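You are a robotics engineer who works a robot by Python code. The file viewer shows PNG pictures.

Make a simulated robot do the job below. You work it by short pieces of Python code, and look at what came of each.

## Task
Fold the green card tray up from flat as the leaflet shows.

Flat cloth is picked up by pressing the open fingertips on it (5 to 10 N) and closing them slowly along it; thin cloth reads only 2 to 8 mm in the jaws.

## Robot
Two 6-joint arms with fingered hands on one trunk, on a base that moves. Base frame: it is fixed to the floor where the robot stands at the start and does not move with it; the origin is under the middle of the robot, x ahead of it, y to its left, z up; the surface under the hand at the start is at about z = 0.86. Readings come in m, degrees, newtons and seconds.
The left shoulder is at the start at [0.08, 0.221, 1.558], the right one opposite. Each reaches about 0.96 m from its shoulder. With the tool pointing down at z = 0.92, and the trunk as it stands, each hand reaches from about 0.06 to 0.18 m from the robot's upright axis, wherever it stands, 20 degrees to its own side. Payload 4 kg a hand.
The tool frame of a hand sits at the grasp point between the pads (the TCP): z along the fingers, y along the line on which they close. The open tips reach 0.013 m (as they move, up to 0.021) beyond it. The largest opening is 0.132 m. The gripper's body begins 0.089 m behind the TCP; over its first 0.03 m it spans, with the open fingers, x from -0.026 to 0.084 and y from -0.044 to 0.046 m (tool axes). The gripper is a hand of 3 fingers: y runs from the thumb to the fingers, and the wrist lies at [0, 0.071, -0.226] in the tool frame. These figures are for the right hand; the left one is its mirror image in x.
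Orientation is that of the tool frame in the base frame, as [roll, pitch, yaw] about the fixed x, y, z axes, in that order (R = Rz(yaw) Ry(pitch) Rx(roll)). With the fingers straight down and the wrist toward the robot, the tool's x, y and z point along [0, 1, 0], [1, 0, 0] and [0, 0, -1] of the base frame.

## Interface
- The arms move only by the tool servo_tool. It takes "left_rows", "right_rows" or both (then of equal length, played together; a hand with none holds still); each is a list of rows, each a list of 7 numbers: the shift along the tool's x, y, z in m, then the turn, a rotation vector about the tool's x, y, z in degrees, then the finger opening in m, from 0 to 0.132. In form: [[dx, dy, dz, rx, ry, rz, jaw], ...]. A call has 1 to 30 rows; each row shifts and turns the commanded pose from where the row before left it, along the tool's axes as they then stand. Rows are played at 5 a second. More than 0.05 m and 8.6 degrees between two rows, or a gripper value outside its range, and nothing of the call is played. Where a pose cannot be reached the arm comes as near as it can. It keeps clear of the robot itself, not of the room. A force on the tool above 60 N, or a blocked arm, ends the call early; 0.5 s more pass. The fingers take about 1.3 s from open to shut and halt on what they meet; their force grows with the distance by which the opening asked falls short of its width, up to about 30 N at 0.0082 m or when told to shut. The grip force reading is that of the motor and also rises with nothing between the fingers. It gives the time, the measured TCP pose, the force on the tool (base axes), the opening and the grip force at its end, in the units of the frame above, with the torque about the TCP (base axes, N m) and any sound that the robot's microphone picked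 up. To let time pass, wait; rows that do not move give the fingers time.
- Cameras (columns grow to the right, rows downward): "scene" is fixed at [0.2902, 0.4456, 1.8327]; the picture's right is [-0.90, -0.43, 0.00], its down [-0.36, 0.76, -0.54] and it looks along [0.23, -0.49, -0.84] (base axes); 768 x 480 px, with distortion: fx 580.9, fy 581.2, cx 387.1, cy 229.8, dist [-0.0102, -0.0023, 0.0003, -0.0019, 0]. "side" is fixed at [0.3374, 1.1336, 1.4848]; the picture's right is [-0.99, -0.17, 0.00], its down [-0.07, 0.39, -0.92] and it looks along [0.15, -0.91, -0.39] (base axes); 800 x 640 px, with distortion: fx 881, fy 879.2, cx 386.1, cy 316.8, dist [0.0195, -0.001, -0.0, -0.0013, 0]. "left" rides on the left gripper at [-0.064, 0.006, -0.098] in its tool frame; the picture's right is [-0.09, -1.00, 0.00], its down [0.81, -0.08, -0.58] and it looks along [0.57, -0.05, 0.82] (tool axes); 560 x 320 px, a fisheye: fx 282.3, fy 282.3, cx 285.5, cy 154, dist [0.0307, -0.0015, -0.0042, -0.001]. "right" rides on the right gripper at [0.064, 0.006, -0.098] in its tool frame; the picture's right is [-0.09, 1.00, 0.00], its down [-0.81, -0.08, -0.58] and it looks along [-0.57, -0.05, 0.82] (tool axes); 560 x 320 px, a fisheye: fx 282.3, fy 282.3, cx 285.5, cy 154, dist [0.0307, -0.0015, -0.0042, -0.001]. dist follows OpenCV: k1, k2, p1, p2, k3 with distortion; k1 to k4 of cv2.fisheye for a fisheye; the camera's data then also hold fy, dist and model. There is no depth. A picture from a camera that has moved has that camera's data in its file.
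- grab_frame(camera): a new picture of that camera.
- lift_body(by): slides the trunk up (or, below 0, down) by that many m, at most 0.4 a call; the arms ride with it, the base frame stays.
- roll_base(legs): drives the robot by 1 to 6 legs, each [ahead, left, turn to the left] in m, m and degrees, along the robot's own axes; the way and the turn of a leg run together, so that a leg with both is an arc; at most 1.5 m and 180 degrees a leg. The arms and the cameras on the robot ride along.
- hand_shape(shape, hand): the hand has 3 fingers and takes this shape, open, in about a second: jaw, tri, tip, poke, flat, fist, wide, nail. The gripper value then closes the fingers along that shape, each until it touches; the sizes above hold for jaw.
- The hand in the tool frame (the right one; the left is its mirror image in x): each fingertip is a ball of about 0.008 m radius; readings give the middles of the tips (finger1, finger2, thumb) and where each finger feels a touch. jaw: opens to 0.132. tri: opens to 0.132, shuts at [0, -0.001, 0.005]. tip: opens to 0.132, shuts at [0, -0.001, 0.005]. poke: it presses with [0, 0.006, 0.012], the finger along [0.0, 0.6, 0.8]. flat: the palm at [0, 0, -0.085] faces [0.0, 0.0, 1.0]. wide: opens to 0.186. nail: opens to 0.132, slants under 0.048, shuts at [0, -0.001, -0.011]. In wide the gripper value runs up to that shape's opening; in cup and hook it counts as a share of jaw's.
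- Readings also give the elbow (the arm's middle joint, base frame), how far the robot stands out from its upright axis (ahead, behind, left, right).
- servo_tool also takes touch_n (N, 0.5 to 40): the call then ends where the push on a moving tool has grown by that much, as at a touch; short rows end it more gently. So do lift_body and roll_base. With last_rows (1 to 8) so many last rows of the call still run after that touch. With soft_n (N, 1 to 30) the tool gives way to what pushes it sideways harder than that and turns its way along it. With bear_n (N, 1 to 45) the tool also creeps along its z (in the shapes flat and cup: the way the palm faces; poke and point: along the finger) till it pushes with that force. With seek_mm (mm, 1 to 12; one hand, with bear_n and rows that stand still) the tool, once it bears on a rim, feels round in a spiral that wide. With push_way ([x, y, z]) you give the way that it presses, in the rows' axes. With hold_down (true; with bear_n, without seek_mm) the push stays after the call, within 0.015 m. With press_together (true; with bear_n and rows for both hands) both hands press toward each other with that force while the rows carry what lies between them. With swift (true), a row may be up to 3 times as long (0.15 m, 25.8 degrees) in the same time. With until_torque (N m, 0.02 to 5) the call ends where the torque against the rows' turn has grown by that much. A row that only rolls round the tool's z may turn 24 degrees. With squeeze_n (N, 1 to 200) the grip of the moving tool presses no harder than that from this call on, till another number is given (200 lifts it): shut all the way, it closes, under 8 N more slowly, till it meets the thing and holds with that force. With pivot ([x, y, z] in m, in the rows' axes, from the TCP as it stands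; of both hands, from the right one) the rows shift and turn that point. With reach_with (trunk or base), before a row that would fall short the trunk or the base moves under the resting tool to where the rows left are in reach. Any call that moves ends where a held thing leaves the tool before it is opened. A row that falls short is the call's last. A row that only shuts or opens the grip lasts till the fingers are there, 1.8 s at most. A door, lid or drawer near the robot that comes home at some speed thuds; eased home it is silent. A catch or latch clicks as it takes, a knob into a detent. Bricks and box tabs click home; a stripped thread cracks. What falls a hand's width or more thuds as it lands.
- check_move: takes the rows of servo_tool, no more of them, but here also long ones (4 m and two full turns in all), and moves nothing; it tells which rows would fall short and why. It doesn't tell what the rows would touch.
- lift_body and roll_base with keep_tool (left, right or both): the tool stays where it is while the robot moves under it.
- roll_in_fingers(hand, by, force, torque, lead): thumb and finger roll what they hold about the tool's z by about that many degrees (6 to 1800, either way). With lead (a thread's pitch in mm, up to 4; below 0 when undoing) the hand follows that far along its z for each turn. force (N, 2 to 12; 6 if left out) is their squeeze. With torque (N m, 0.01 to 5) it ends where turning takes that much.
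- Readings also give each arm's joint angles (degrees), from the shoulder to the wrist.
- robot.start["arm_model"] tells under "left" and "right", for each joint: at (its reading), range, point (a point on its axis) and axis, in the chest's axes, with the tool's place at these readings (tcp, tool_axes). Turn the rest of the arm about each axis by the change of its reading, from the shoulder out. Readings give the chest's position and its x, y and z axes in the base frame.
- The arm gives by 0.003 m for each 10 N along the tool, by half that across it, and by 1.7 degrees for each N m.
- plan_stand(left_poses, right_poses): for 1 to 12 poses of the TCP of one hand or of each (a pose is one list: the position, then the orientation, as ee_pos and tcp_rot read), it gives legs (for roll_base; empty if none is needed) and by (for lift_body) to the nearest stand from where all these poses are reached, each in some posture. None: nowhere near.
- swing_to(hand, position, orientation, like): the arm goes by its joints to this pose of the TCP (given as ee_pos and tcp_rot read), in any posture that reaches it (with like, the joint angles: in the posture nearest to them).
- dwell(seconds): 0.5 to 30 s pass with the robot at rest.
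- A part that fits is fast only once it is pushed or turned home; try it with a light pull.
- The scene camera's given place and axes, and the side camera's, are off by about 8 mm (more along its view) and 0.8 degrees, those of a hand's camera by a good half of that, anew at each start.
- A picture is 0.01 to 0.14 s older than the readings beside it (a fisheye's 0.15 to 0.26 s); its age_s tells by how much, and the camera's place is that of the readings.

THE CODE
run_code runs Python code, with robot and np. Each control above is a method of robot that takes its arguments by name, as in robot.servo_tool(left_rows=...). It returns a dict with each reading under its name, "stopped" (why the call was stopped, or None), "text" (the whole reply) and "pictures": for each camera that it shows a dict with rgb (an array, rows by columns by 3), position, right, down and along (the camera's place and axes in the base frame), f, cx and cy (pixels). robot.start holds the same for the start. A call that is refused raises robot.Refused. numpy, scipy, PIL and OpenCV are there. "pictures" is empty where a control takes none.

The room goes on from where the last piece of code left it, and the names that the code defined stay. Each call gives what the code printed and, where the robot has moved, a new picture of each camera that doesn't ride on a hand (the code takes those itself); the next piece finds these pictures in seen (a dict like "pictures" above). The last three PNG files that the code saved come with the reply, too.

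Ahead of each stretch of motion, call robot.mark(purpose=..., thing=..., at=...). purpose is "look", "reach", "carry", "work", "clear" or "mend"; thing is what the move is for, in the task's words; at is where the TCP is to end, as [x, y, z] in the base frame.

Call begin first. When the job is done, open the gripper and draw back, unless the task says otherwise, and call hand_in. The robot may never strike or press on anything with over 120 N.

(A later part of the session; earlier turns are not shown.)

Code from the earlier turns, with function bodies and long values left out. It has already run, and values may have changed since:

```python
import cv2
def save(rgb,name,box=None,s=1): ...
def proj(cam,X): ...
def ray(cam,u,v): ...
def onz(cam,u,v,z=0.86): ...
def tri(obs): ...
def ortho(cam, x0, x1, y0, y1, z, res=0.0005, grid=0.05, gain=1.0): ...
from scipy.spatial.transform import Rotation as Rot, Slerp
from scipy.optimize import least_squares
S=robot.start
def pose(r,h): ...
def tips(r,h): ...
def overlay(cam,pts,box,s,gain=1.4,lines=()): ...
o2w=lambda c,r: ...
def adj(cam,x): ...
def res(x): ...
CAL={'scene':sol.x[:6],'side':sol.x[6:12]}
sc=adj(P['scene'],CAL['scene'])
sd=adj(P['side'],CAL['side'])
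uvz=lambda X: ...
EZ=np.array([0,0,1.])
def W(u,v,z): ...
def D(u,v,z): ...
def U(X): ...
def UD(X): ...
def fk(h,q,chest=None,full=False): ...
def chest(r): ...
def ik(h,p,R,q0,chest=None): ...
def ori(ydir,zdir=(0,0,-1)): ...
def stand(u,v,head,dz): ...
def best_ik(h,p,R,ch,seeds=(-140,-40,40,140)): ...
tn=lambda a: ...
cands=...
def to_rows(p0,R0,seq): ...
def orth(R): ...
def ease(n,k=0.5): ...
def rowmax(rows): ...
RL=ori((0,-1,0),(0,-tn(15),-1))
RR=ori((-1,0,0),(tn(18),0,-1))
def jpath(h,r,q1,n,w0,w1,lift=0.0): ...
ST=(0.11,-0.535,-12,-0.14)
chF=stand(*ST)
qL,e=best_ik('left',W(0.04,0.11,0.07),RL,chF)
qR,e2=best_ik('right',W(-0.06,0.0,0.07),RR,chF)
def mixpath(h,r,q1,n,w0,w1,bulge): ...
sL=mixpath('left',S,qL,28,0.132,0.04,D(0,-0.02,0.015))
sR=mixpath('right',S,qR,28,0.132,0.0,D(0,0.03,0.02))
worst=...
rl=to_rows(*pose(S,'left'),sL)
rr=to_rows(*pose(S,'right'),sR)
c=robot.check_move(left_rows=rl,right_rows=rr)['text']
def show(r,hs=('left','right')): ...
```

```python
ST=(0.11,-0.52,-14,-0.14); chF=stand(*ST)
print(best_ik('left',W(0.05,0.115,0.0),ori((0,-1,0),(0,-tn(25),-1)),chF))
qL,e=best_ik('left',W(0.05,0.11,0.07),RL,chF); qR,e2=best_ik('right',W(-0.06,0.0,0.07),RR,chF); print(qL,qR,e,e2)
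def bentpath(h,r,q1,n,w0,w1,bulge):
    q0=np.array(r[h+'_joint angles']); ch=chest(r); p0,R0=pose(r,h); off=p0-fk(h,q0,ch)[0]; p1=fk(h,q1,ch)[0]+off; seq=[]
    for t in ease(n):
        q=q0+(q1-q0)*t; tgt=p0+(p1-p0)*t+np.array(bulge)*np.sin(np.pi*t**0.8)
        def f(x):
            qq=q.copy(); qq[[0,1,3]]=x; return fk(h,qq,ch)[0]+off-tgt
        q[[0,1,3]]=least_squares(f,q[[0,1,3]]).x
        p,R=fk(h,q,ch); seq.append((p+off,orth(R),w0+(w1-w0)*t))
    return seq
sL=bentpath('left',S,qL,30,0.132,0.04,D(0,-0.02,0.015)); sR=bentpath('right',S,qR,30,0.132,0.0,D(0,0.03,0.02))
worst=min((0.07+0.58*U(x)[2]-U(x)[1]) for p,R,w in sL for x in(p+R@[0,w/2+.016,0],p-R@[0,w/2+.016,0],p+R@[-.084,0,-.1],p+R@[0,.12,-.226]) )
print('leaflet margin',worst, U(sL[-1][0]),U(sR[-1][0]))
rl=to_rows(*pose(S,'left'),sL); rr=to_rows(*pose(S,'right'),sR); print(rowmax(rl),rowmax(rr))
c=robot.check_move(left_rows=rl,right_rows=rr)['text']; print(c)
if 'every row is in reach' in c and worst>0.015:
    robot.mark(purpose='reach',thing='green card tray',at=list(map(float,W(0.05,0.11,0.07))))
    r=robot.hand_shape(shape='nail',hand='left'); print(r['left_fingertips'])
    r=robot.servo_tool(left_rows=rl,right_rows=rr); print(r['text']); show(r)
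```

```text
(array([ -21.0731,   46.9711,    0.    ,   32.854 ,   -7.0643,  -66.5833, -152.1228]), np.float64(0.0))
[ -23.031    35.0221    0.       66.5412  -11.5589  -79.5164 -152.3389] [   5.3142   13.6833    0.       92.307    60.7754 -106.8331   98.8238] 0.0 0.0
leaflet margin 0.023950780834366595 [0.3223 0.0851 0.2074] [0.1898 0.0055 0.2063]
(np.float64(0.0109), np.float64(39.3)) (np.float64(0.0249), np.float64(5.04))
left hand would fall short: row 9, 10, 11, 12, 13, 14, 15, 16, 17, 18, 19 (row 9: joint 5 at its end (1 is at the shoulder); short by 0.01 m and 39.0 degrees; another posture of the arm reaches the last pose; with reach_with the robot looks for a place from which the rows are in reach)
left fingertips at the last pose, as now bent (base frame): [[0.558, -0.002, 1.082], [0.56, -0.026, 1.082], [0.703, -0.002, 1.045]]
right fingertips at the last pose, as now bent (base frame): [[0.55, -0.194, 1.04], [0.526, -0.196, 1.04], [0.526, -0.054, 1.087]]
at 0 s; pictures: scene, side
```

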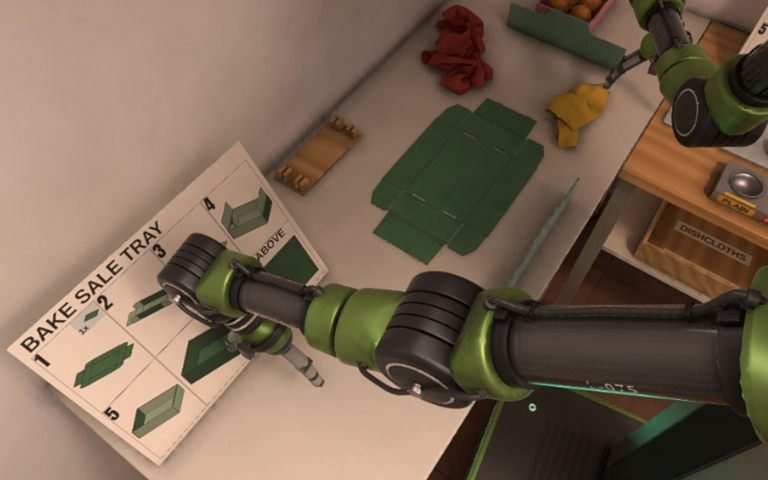

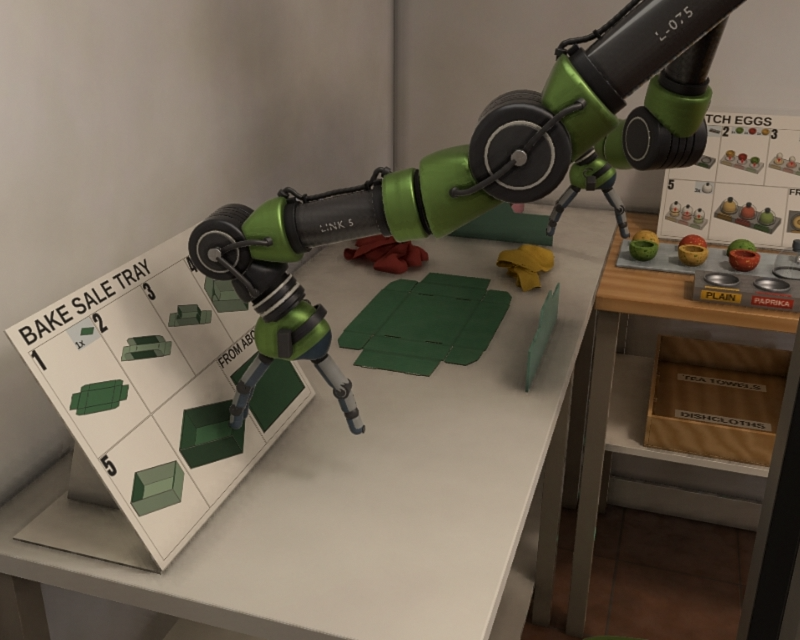

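```python
def bentpath(h,r,q1,n,w0,w1,bulge):
    q0=np.array(r[h+'_joint angles']); ch=chest(r); p0,R0=pose(r,h); off=p0-fk(h,q0,ch)[0]; p1=fk(h,q1,ch)[0]+off; seq=[]
    for t in ease(n):
        q=q0+(q1-q0)*t; tgt=p0+(p1-p0)*t+np.array(bulge)*np.sin(np.pi*t**0.8)
        for it in range(12):
            p=fk(h,q,ch)[0]+off; J=np.array([(fk(h,q+np.eye(7)[j]*0.1,ch)[0]+off-p)/0.1 for j in(0,1,3)]).T
            q[[0,1,3]]+=np.clip(np.linalg.solve(J.T@J+1e-7*np.eye(3),J.T@(tgt-p)),-5,5)
        p,R=fk(h,q,ch); seq.append((p+off,orth(R),w0+(w1-w0)*t))
    return seq
sL=bentpath('left',S,qL,30,0.132,0.04,D(0,-0.02,0.015)); sR=bentpath('right',S,qR,30,0.132,0.0,D(0,0.03,0.02))
worst=min((0.07+0.58*U(x)[2]-U(x)[1]) for p,R,w in sL for x in(p+R@[0,w/2+.016,0],p-R@[0,w/2+.016,0],p+R@[-.084,0,-.1],p+R@[0,.12,-.226]) )
print('leaflet margin',worst, U(sL[-1][0]),U(sR[-1][0]))
rl=to_rows(*pose(S,'left'),sL); rr=to_rows(*pose(S,'right'),sR); print(rowmax(rl),rowmax(rr))
c=robot.check_move(left_rows=rl,right_rows=rr)['text']; print(c)
if 'every row is in reach' in c and worst>0.015 and rowmax(rl)[1]<8.6:
    robot.mark(purpose='reach',thing='green card tray',at=list(map(float,W(0.05,0.11,0.07))))
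    r=robot.hand_shape(shape='nail',hand='left'); print(r['left_fingertips'])
    r=robot.servo_tool(left_rows=rl,right_rows=rr); print(r['text']); show(r)
```

```text
leaflet margin 0.02395077866913986 [0.3223 0.0851 0.2074] [0.1898 0.0055 0.2063]
(np.float64(0.0109), np.float64(39.3)) (np.float64(0.0249), np.float64(5.04))
left hand would fall short: row 9, 10, 11, 12, 13, 14, 15, 16, 17, 18, 19 (row 9: joint 5 at its end (1 is at the shoulder); short by 0.01 m and 39.0 degrees; another posture of the arm reaches the last pose; with reach_with the robot looks for a place from which the rows are in reach)
left fingertips at the last pose, as now bent (base frame): [[0.558, -0.002, 1.082], [0.56, -0.026, 1.082], [0.703, -0.002, 1.045]]
right fingertips at the last pose, as now bent (base frame): [[0.55, -0.194, 1.04], [0.526, -0.196, 1.04], [0.526, -0.054, 1.087]]
at 0 s; pictures: scene, side
```

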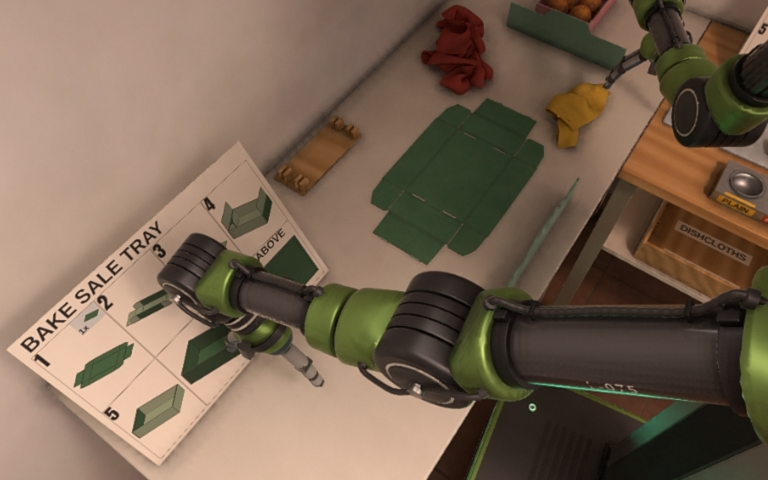

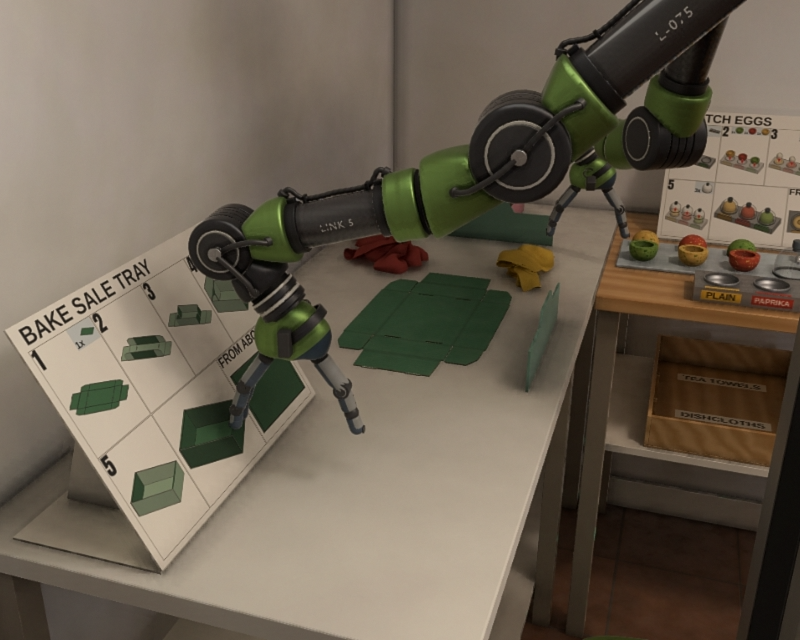

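```python
def jpath(h,r,q1,n,w0,w1,b=np.zeros(7),k=0.5):
    q0=np.array(r[h+'_joint angles']); ch=chest(r); p0,R0=pose(r,h); off=p0-fk(h,q0,ch)[0]; seq=[]
    for t in ease(n,k):
        p,R=fk(h,q0+(q1-q0)*t+np.array(b)*np.sin(np.pi*t**0.7),ch); seq.append((p+off,orth(R),w0+(w1-w0)*t))
    return seq
sL=jpath('left',S,qL,30,0.132,0.04,[0,-5,0,7,0,0,0])
print([U(s[0]).round(3).tolist() for s in sL[::3]])
worst=min((0.07+0.58*U(x)[2]-U(x)[1]) for p,R,w in sL for x in(p+R@[0,w/2+.016,0],p-R@[0,w/2+.016,0],p+R@[-.084,0,-.1],p+R@[0,.12,-.226]) )
print('leaflet margin',worst, U(sL[-1][0]),U(sR[-1][0]))
rl=to_rows(*pose(S,'left'),sL); rr=to_rows(*pose(S,'right'),sR); print(rowmax(rl),rowmax(rr))
c=robot.check_move(left_rows=rl,right_rows=rr)['text']; print(c)
if 'every row is in reach' in c and worst>0.015 and rowmax(rl)[1]<8.6:
    robot.mark(purpose='reach',thing='green card tray',at=list(map(float,W(0.05,0.11,0.07))))
    r=robot.hand_shape(shape='nail',hand='left'); print(r['left_fingertips'])
    r=robot.servo_tool(left_rows=rl,right_rows=rr); print(r['text']); show(r)
```

```text
[[0.536, 0.019, 0.082], [0.509, 0.036, 0.083], [0.473, 0.054, 0.092], [0.433, 0.067, 0.108], [0.394, 0.072, 0.127], [0.362, 0.07, 0.145], [0.341, 0.067, 0.162], [0.329, 0.067, 0.177], [0.324, 0.072, 0.19], [0.323, 0.08, 0.201]]
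leaflet margin 0.010129659353959583 [0.3223 0.0851 0.2074] [0.1898 0.0055 0.2063]
(np.float64(0.0151), np.float64(7.6)) (np.float64(0.0249), np.float64(5.04))
every row is in reach
left fingertips at the last pose, as now bent (base frame): [[0.558, -0.002, 1.083], [0.56, -0.026, 1.083], [0.703, -0.002, 1.045]]
right fingertips at the last pose, as now bent (base frame): [[0.55, -0.194, 1.04], [0.526, -0.196, 1.04], [0.526, -0.054, 1.087]]
at 0 s; pictures: scene, side
```

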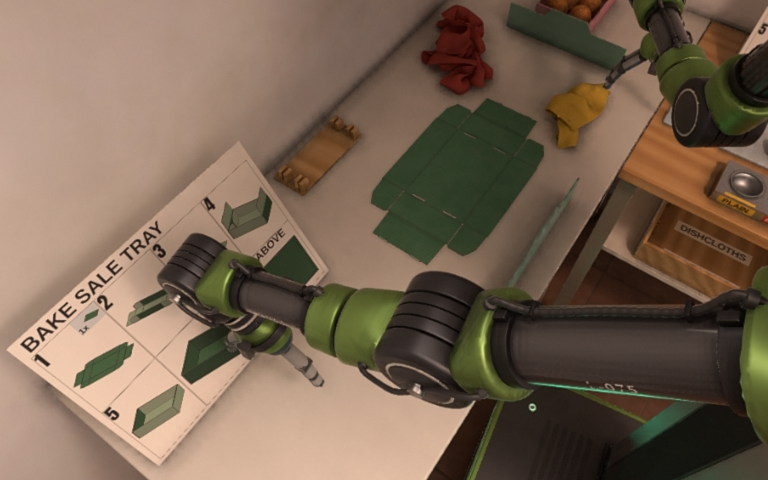

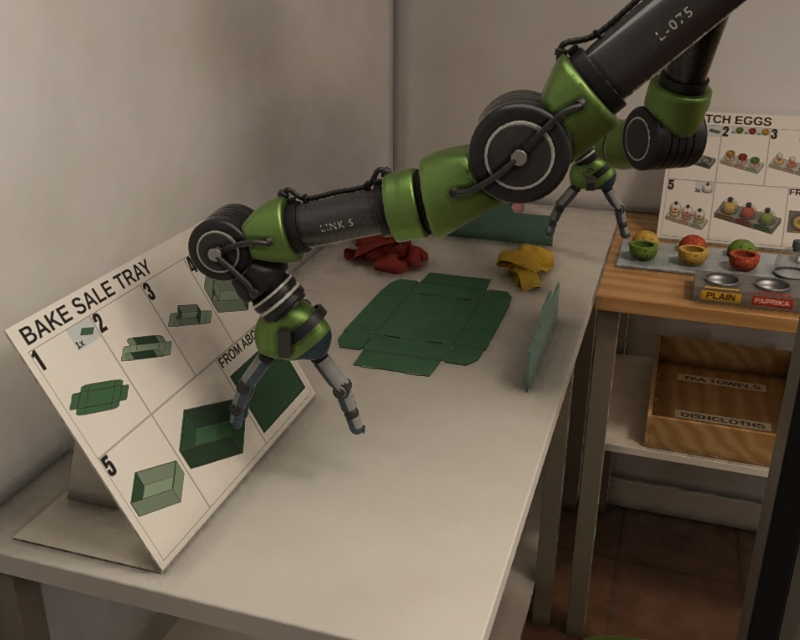

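```python
sL=[(p,R,max(0.04,0.132-0.016*(i+1))) for i,(p,R,w) in enumerate(sL)]
sR=[(p,R,max(0.003,0.132-0.008*(i+1))) for i,(p,R,w) in enumerate(sR)]
worst=min((0.07+0.58*U(x)[2]-U(x)[1]) for p,R,w in sL for x in(p+R@[0,w/2+.016,0],p-R@[0,w/2+.016,0],p+R@[-.084,0,-.1],p+R@[0,.12,-.226]) ); print(worst)
assert worst>0.018
rl=to_rows(*pose(S,'left'),sL); rr=to_rows(*pose(S,'right'),sR)
robot.mark(purpose='reach',thing='green card tray',at=list(map(float,W(0.05,0.11,0.07))))
r=robot.hand_shape(shape='nail',hand='left'); print(r['left_fingertips'])
r=robot.servo_tool(left_rows=rl,right_rows=rr); print(r['text']); show(r)
tg=W(ST[0],ST[1],0); print(tg)
def grab(c):
    g=robot.grab_frame(camera=c)['pictures'][c]
    return adj(g,CAL[c]) if c in('scene','side') else g
gl=grab('left'); save(gl['rgb'],'a.png',None,2.5)
```

```text
0.026169901706894524
[[-0.012, 0.074, 0.0048], [0.0121, 0.0733, 0.0046], [0.0009, -0.0747, 0.0035]]
time_s: 8.3
left_ee_pos: [0.6322, -0.0085, 1.0684]
left_tcp_rot: [164.9, 0.0, -85.4]
left_contact_force: [0.1, -0.4, -0.6]
left_moment: [-0.01, 0.02, 0.0]
left_width: 0.0399
left_finger_force: 0.1
left_shape: nail
left_fingertips: [[-0.0118, 0.0278, -0.0107], [0.0126, 0.0283, -0.0113], [-0.0003, -0.0292, -0.012]]
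left_joint angles: [-23.0, 34.4, 0.0, 68.0, -11.5, -80.1, -152.6]
left_elbow: [0.3035, 0.1228, 1.272]
right_ee_pos: [0.5313, -0.1258, 1.0664]
right_tcp_rot: [-162.2, 0.2, 4.7]
right_contact_force: [-0.1, 0.3, -0.2]
right_moment: [0.02, 0.03, 0.03]
right_width: 0.0024
right_finger_force: 0.1
right_shape: jaw
right_fingertips: [[0.0115, 0.01, 0.0053], [-0.0118, 0.0094, 0.0056], [0.0002, -0.0097, 0.0049]]
right_joint angles: [4.9, 13.2, 0.0, 93.0, 60.4, -106.6, 99.1]
right_elbow: [0.2007, -0.231, 1.2033]
left joints allow a turn about the tool's z of: [20.0, -70.0]
right joints allow a turn about the tool's z of: [70.0, -10.0]
trunk travel left (down, up): [-0.811, 0.029]
robot x, y, heading: [-0.0005, 0.0017, -0.0]
stands out: [0.724, 0.29, 0.314, 0.32]
chest position: [0.0051, -0.0018, 1.559]
chest axes: [[1.0, 0.0, -0.0028], [0.0, 1.0, 0.0006], [0.0028, -0.0006, 1.0]]
t 8.3 stopped: None {}
  left nail uvz [0.3233 0.0833 0.2084] y [-0.23 -0.94  0.26] z [-0.06 -0.25 -0.97] F [-0.4  0.2 -0.6] w 0.0399 g 0.1 q [-23.0, 34.4, 0.0, 68.0, -11.5, -80.1, -152.6]
    tips [[0.329, 0.0571, 0.226], [0.3052, 0.0627, 0.2267], [0.3311, 0.1137, 0.2124]]
  right jaw uvz [0.1913 0.0026 0.2064] y [-0.92  0.23 -0.31] z [ 0.3  -0.08 -0.95] F [ 0.3 -0.1 -0.2] w 0.0024 g 0.1 q [4.9, 13.2, 0.0, 93.0, 60.4, -106.6, 99.1]
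    tips [[0.1864, 0.0156, 0.1983], [0.1814, -0.0072, 0.1982], [0.2018, 0.0002, 0.2047]]
[ 0.0025 -0.1222  0.86  ]
at 8 s; pictures: scene, side, a.png
```

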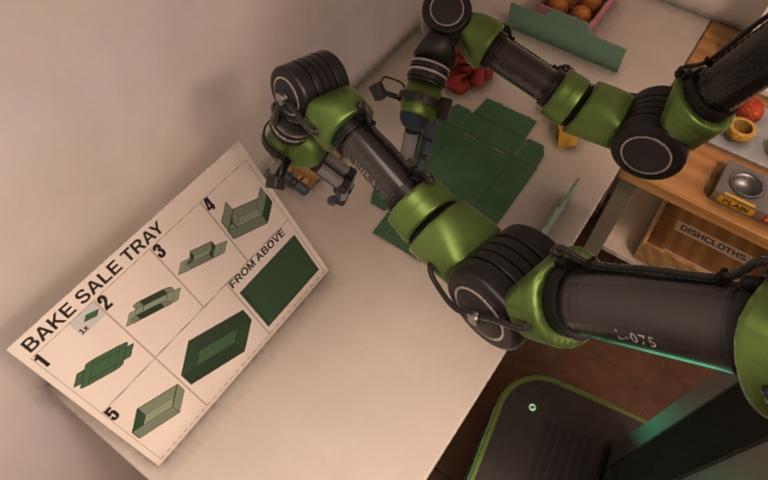

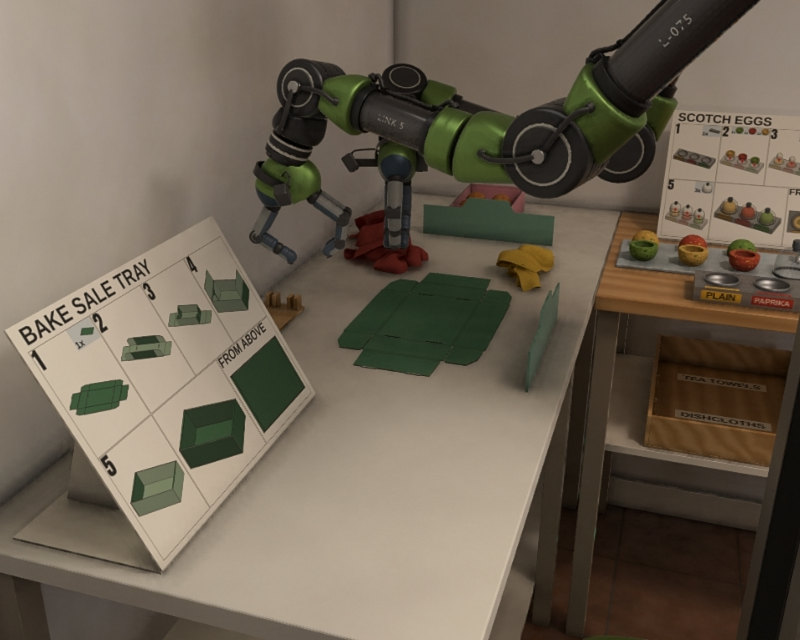

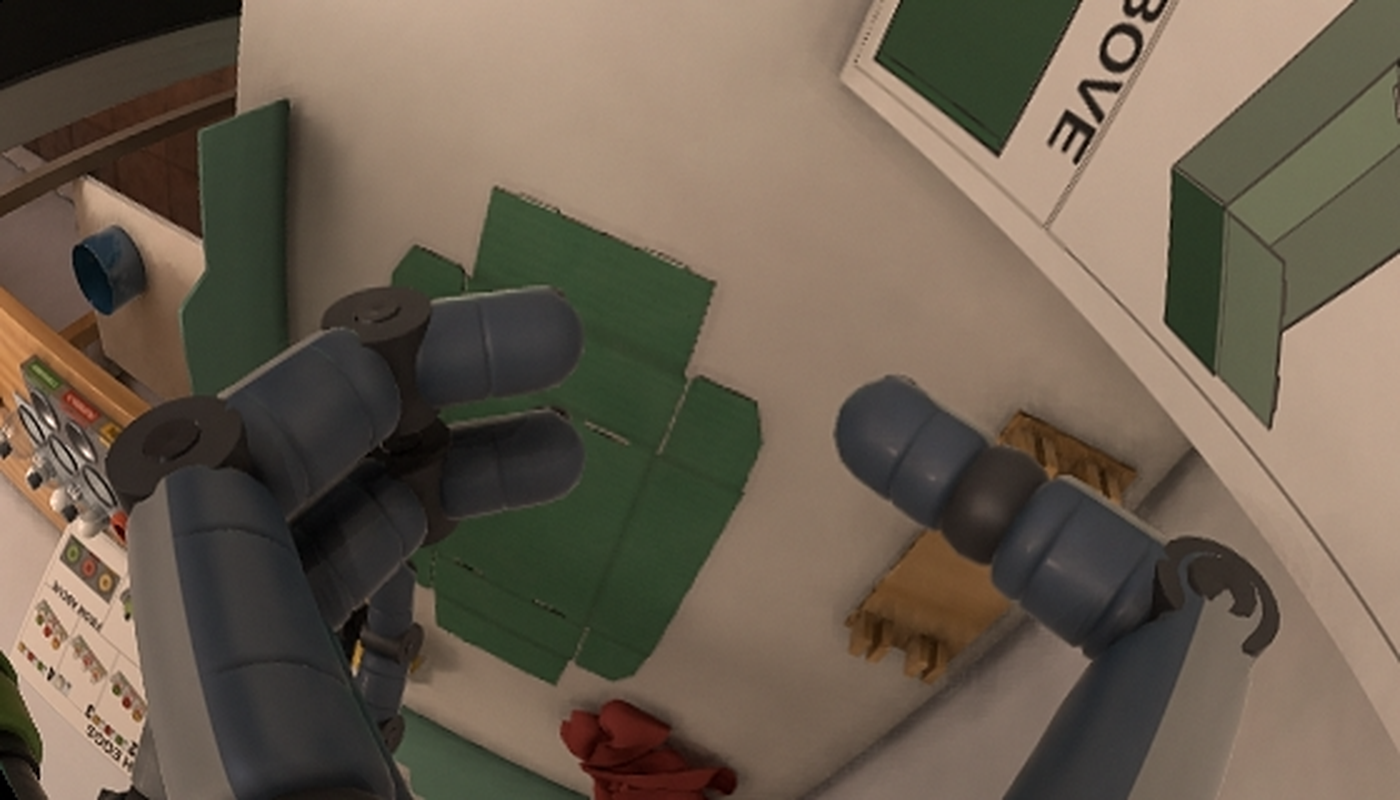

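```python
sd=grab('side'); sc=grab('scene')
T=np.vstack([tips(r,'left'),tips(r,'right')])
save(overlay(sd,T,(235,150,435,280),7,1.6),'a.png')
# leaflet rectified
src=np.float32([(7,349),(240,141),(328,271),(160,465)]); dst=np.float32([(0,0),(1260,0),(1260,900),(0,900)])
A=cv2.warpPerspective(sc['rgb'].astype(np.uint8),cv2.getPerspectiveTransform(src,dst),(1260,900),flags=cv2.INTER_CUBIC)
save(A,'b.png')
save(overlay(gl,T[:3],(150,90,430,240),5,1.8),'c.png')
```

```text
at 8 s; pictures: a.png, b.png, c.png
```

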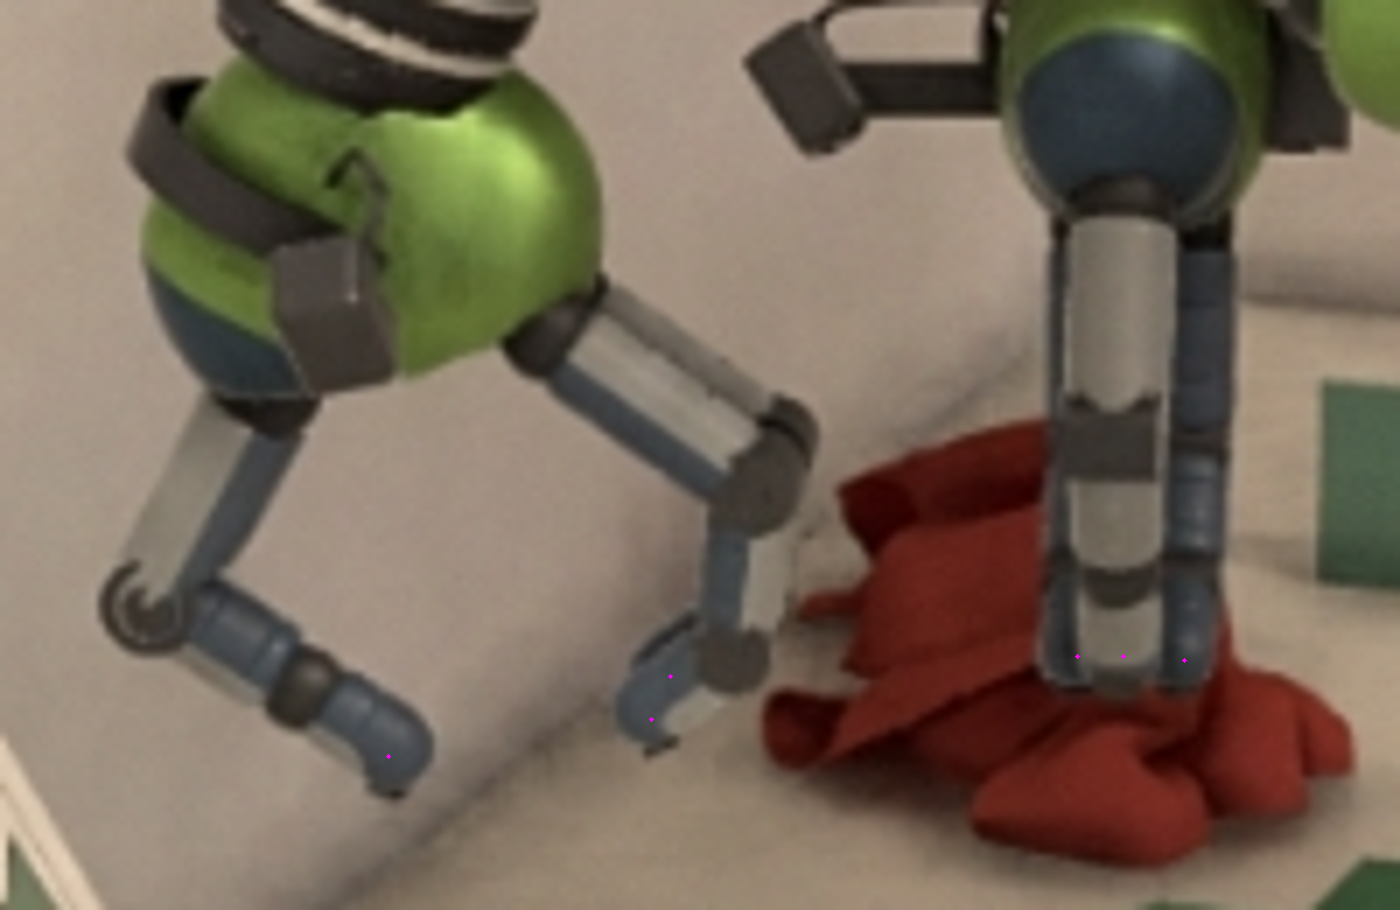

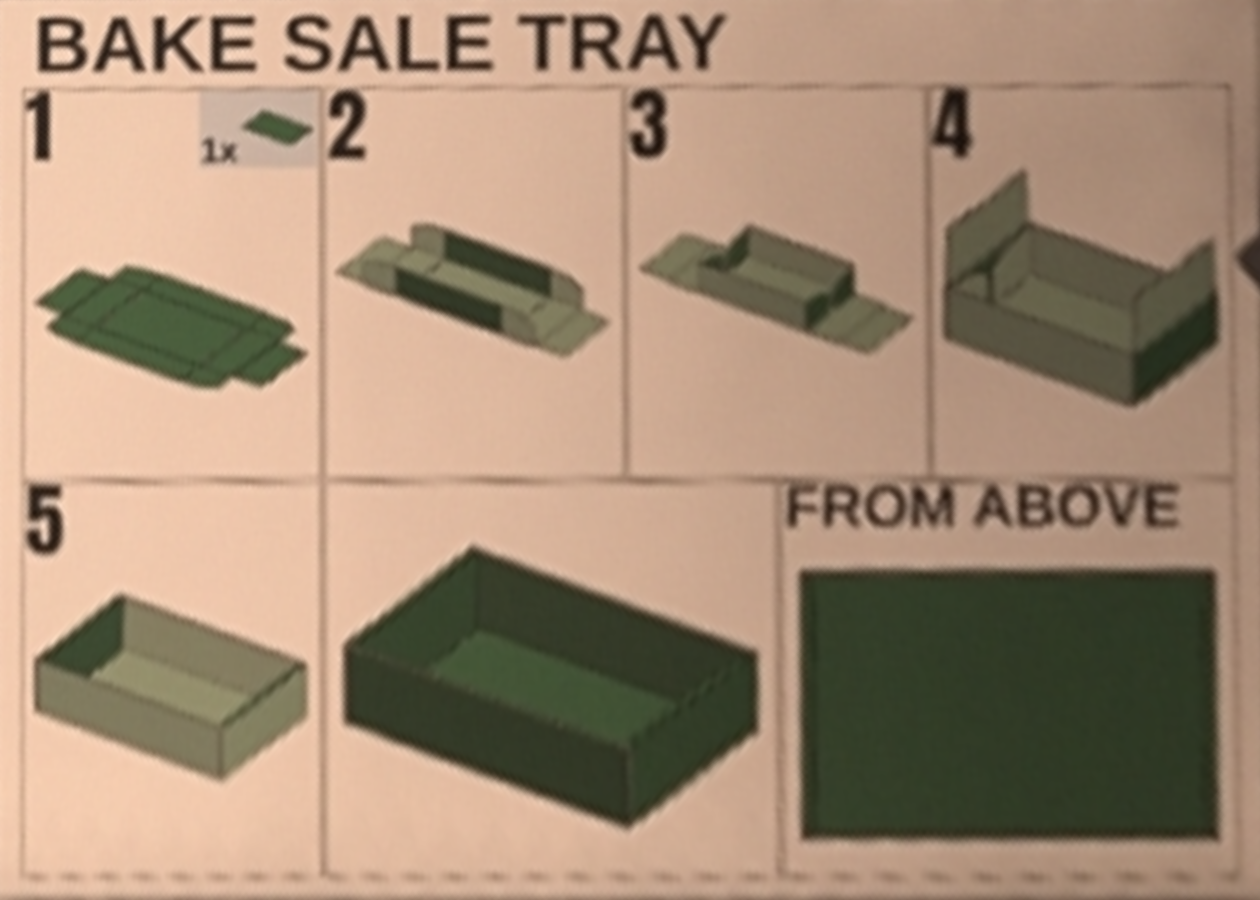

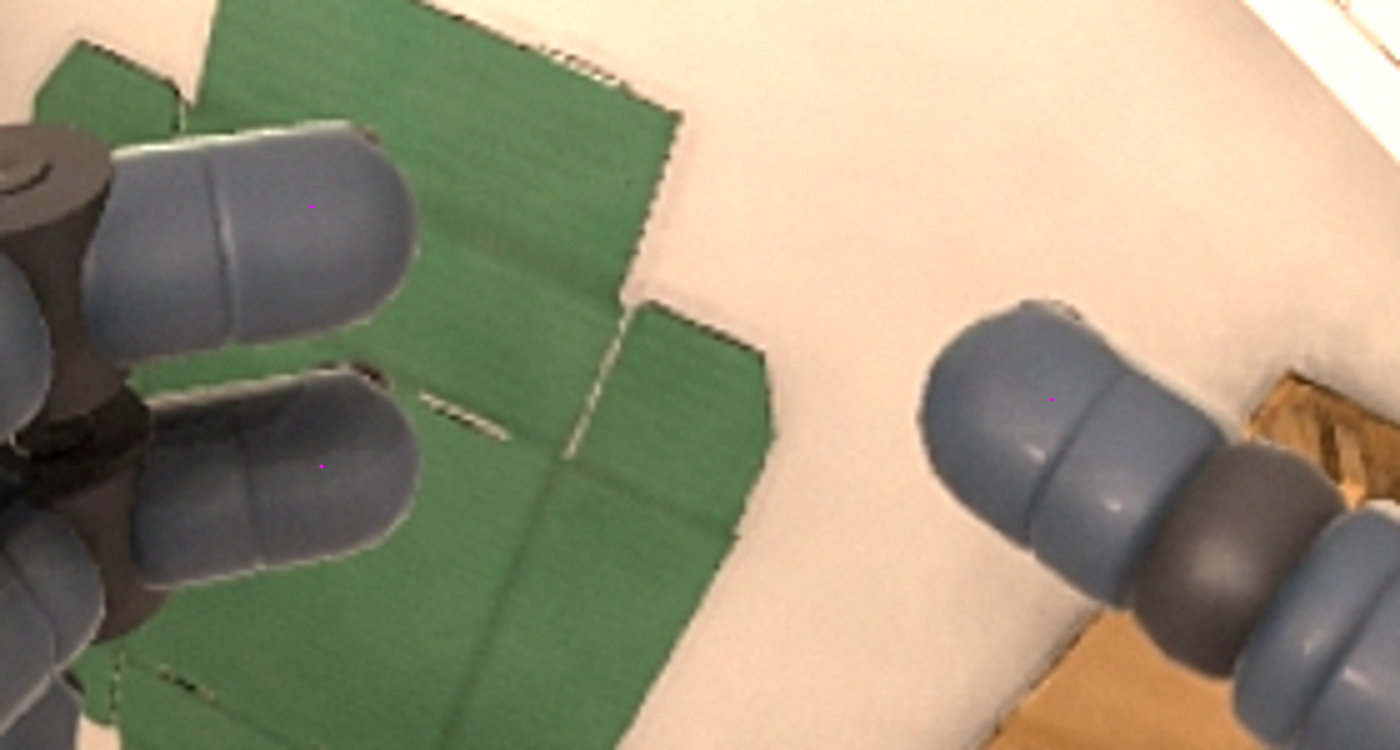

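```python
def toolpt(cam,r,h,u,v,x):
    p,R=pose(r,h); o=R.T@(cam['position']-p); d=R.T@ray(cam,u,v); return o+d*(x-o[0])/d[0]
for nm,u,v,x in(('th tip',355,172,0),('th j',398,202,0),('th j2',480,245,0),('f tip',213,134,-.012),('f j',158,142,-.012),('f2 tip',214,185,.012),('f2 j',167,193,.012)):
    print(nm,toolpt(gl,r,'left',u,v,x))
for nm,u,v,x in(('th tip',392,748,0),('th j',300,688,0),('th j2',146,608,0),('th nail',390,792,0),('f tip',652,712,-.012),('f j',735,660,-.016),('f j2',755,490,-.018),('nail a',645,753,-.012),('nail b',677,742,-.012)):
    print(nm,toolpt(sd,r,'left',235+u/7-.5,150+v/7-.5,x))
CALOBS=[('side',T[2],(235+392/7-.5,150+748/7-.5)),('side',T[0],(235+652/7-.5,150+712/7-.5))]
tg=W(ST[0],ST[1],0)
r=robot.roll_base(legs=[[float(tg[0]),float(tg[1]),-14.0]]); print(r['text']); show(r)
```

```text
th tip [ 0.     -0.027  -0.0135]
th j [ 0.     -0.0402 -0.0293]
th j2 [ 0.     -0.0668 -0.0502]
f tip [-0.012   0.0267 -0.0132]
f j [-0.012   0.0448 -0.0207]
f2 tip [ 0.012   0.0278 -0.0133]
f2 j [ 0.012   0.0455 -0.0205]
th tip [-0.     -0.028  -0.0133]
th j [ 0.     -0.0424 -0.0298]
th j2 [ 0.     -0.0675 -0.0531]
th nail [ 0.     -0.0313 -0.0044]
f tip [-0.012   0.0285 -0.012 ]
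f j [-0.016   0.0485 -0.0197]
f j2 [-0.018   0.0625 -0.0528]
nail a [-0.012   0.0246 -0.004 ]
nail b [-0.012   0.0315 -0.0048]
time_s: 10.4
left_ee_pos: [0.5994, -0.2804, 1.0693]
left_tcp_rot: [164.9, -0.1, -99.5]
left_contact_force: [0.6, 0.0, -0.6]
left_moment: [-0.03, 0.05, 0.0]
left_width: 0.0399
left_finger_force: 0.1
left_shape: nail
left_fingertips: [[-0.0118, 0.0278, -0.0107], [0.0126, 0.0283, -0.0113], [-0.0003, -0.0292, -0.012]]
left_joint angles: [-23.0, 34.5, 0.0, 67.9, -11.4, -80.1, -152.6]
left_elbow: [0.3148, -0.0714, 1.2737]
right_ee_pos: [0.4725, -0.3686, 1.0663]
right_tcp_rot: [-162.1, 0.1, -9.4]
right_contact_force: [-0.7, 0.0, -0.5]
right_moment: [-0.02, 0.0, 0.0]
right_width: 0.0025
right_finger_force: 0.0
right_shape: jaw
right_fingertips: [[0.0115, 0.01, 0.0053], [-0.0118, 0.0094, 0.0056], [0.0002, -0.0097, 0.0049]]
right_joint angles: [5.0, 13.2, 0.0, 93.0, 60.7, -106.6, 98.9]
right_elbow: [0.1258, -0.3941, 1.2004]
trunk travel left (down, up): [-0.811, 0.029]
robot x, y, heading: [-0.0119, -0.1243, -14.1]
stands out: [0.724, 0.29, 0.316, 0.319]
chest position: [-0.0066, -0.1192, 1.5576]
chest axes: [[0.9696, -0.2445, -0.0028], [0.2445, 0.9696, -0.0008], [0.003, 0.0001, 1.0]]
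t 10.4 stopped: None {}
  left nail uvz [0.0496 0.0946 0.2093] y [ 0.   -0.97  0.26] z [-0.   -0.26 -0.97] F [ 0.1  0.6 -0.6] w 0.0399 g 0.1 q [-23.0, 34.5, 0.0, 67.9, -11.4, -80.1, -152.6]
    tips [[0.0616, 0.0706, 0.2269], [0.0372, 0.0702, 0.2276], [0.0498, 0.1259, 0.2133]]
  right jaw uvz [-0.0578 -0.0165  0.2063] y [-0.95 -0.   -0.31] z [ 0.31 -0.   -0.95] F [-0.1 -0.7 -0.5] w 0.0025 g 0.0 q [5.0, 13.2, 0.0, 93.0, 60.7, -106.6, 98.9]
    tips [[-0.0657, -0.005, 0.1982], [-0.065, -0.0283, 0.1981], [-0.047, -0.0163, 0.2046]]
at 10 s; pictures: scene, side
```

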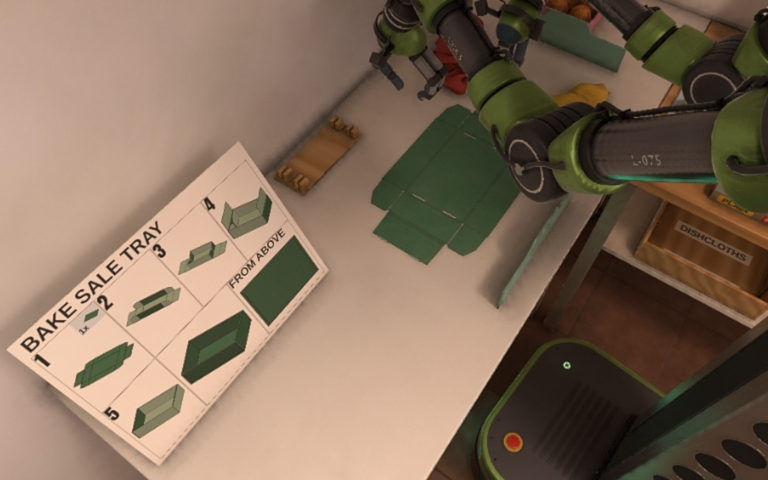

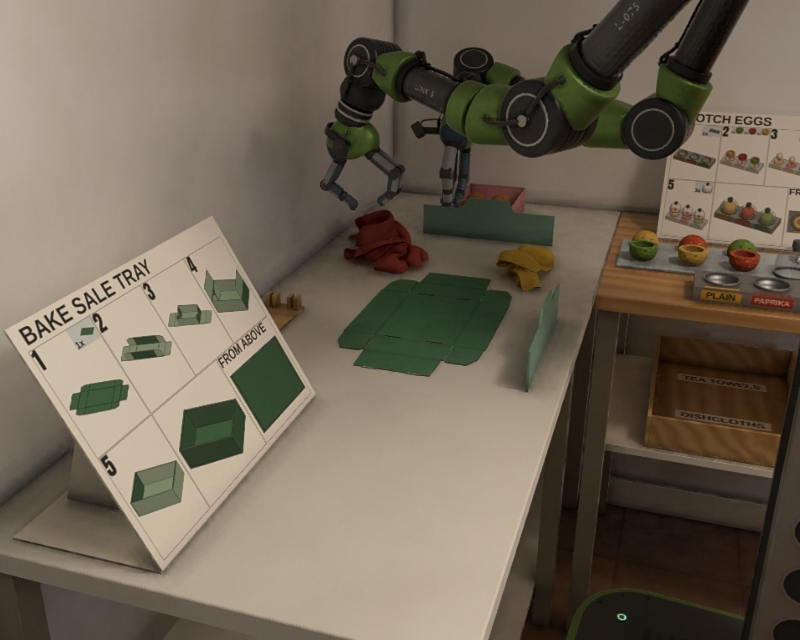

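```python
r_hi=r; gl_hi=grab('left'); gr_hi=grab('right'); sc_hi=grab('scene'); sd_hi=grab('side')
r=robot.lift_body(by=-0.14); show(r); CH=chest(r)
gl=grab('left'); gr=grab('right'); sc=grab('scene'); sd=grab('side')
def blank_lines(z=0.002):
    L=[]
    def add(pts):
        for su in(1,-1):
            for sv in(1,-1):
                for a,b in zip(pts[:-1],pts[1:]): L.append((W(su*a[0],sv*a[1],z),W(su*b[0],sv*b[1],z)))
    add([(0,0.125),(0.105,0.125),(0.105,0.0)]); add([(0,0.07),(0.168,0.07),(0.168,0.108),(0.143,0.121),(0.105,0.121)])
    add([(0.16,0.07),(0.16,0)]); add([(0.166,0.063),(0.2235,0.063),(0.2235,0)])
    return L
save(overlay(gl,tips(r,'left'),(0,0,560,320),2.5,1.5,blank_lines()),'a.png')
save(overlay(gr,tips(r,'right'),(0,0,560,320),2.5,1.5,blank_lines()),'b.png')
save(overlay(gl_hi,tips(r_hi,'left'),(0,0,560,320),2.5,1.5,blank_lines()),'c.png')
```

```text
t 12.9 stopped: None {}
  left nail uvz [0.0486 0.0942 0.0688] y [ 0.01 -0.97  0.26] z [ 0.   -0.26 -0.97] F [-0.1 -0.1 -0.3] w 0.0399 g 0.0 q [-23.0, 34.4, 0.0, 68.0, -11.4, -80.1, -152.7]
    tips [[0.0605, 0.0702, 0.0864], [0.0361, 0.0697, 0.0871], [0.0487, 0.1255, 0.0728]]
  right jaw uvz [-0.0597 -0.0153  0.0674] y [-0.95 -0.   -0.31] z [ 0.31 -0.   -0.95] F [-1.6 -0.7 -0.7] w 0.0025 g 0.0 q [5.1, 13.2, 0.0, 93.1, 60.8, -106.6, 99.0]
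    tips [[-0.0676, -0.0038, 0.0592], [-0.0669, -0.0271, 0.0592], [-0.049, -0.015, 0.0658]]
at 13 s; pictures: scene, side, a.png, b.png, c.png
```

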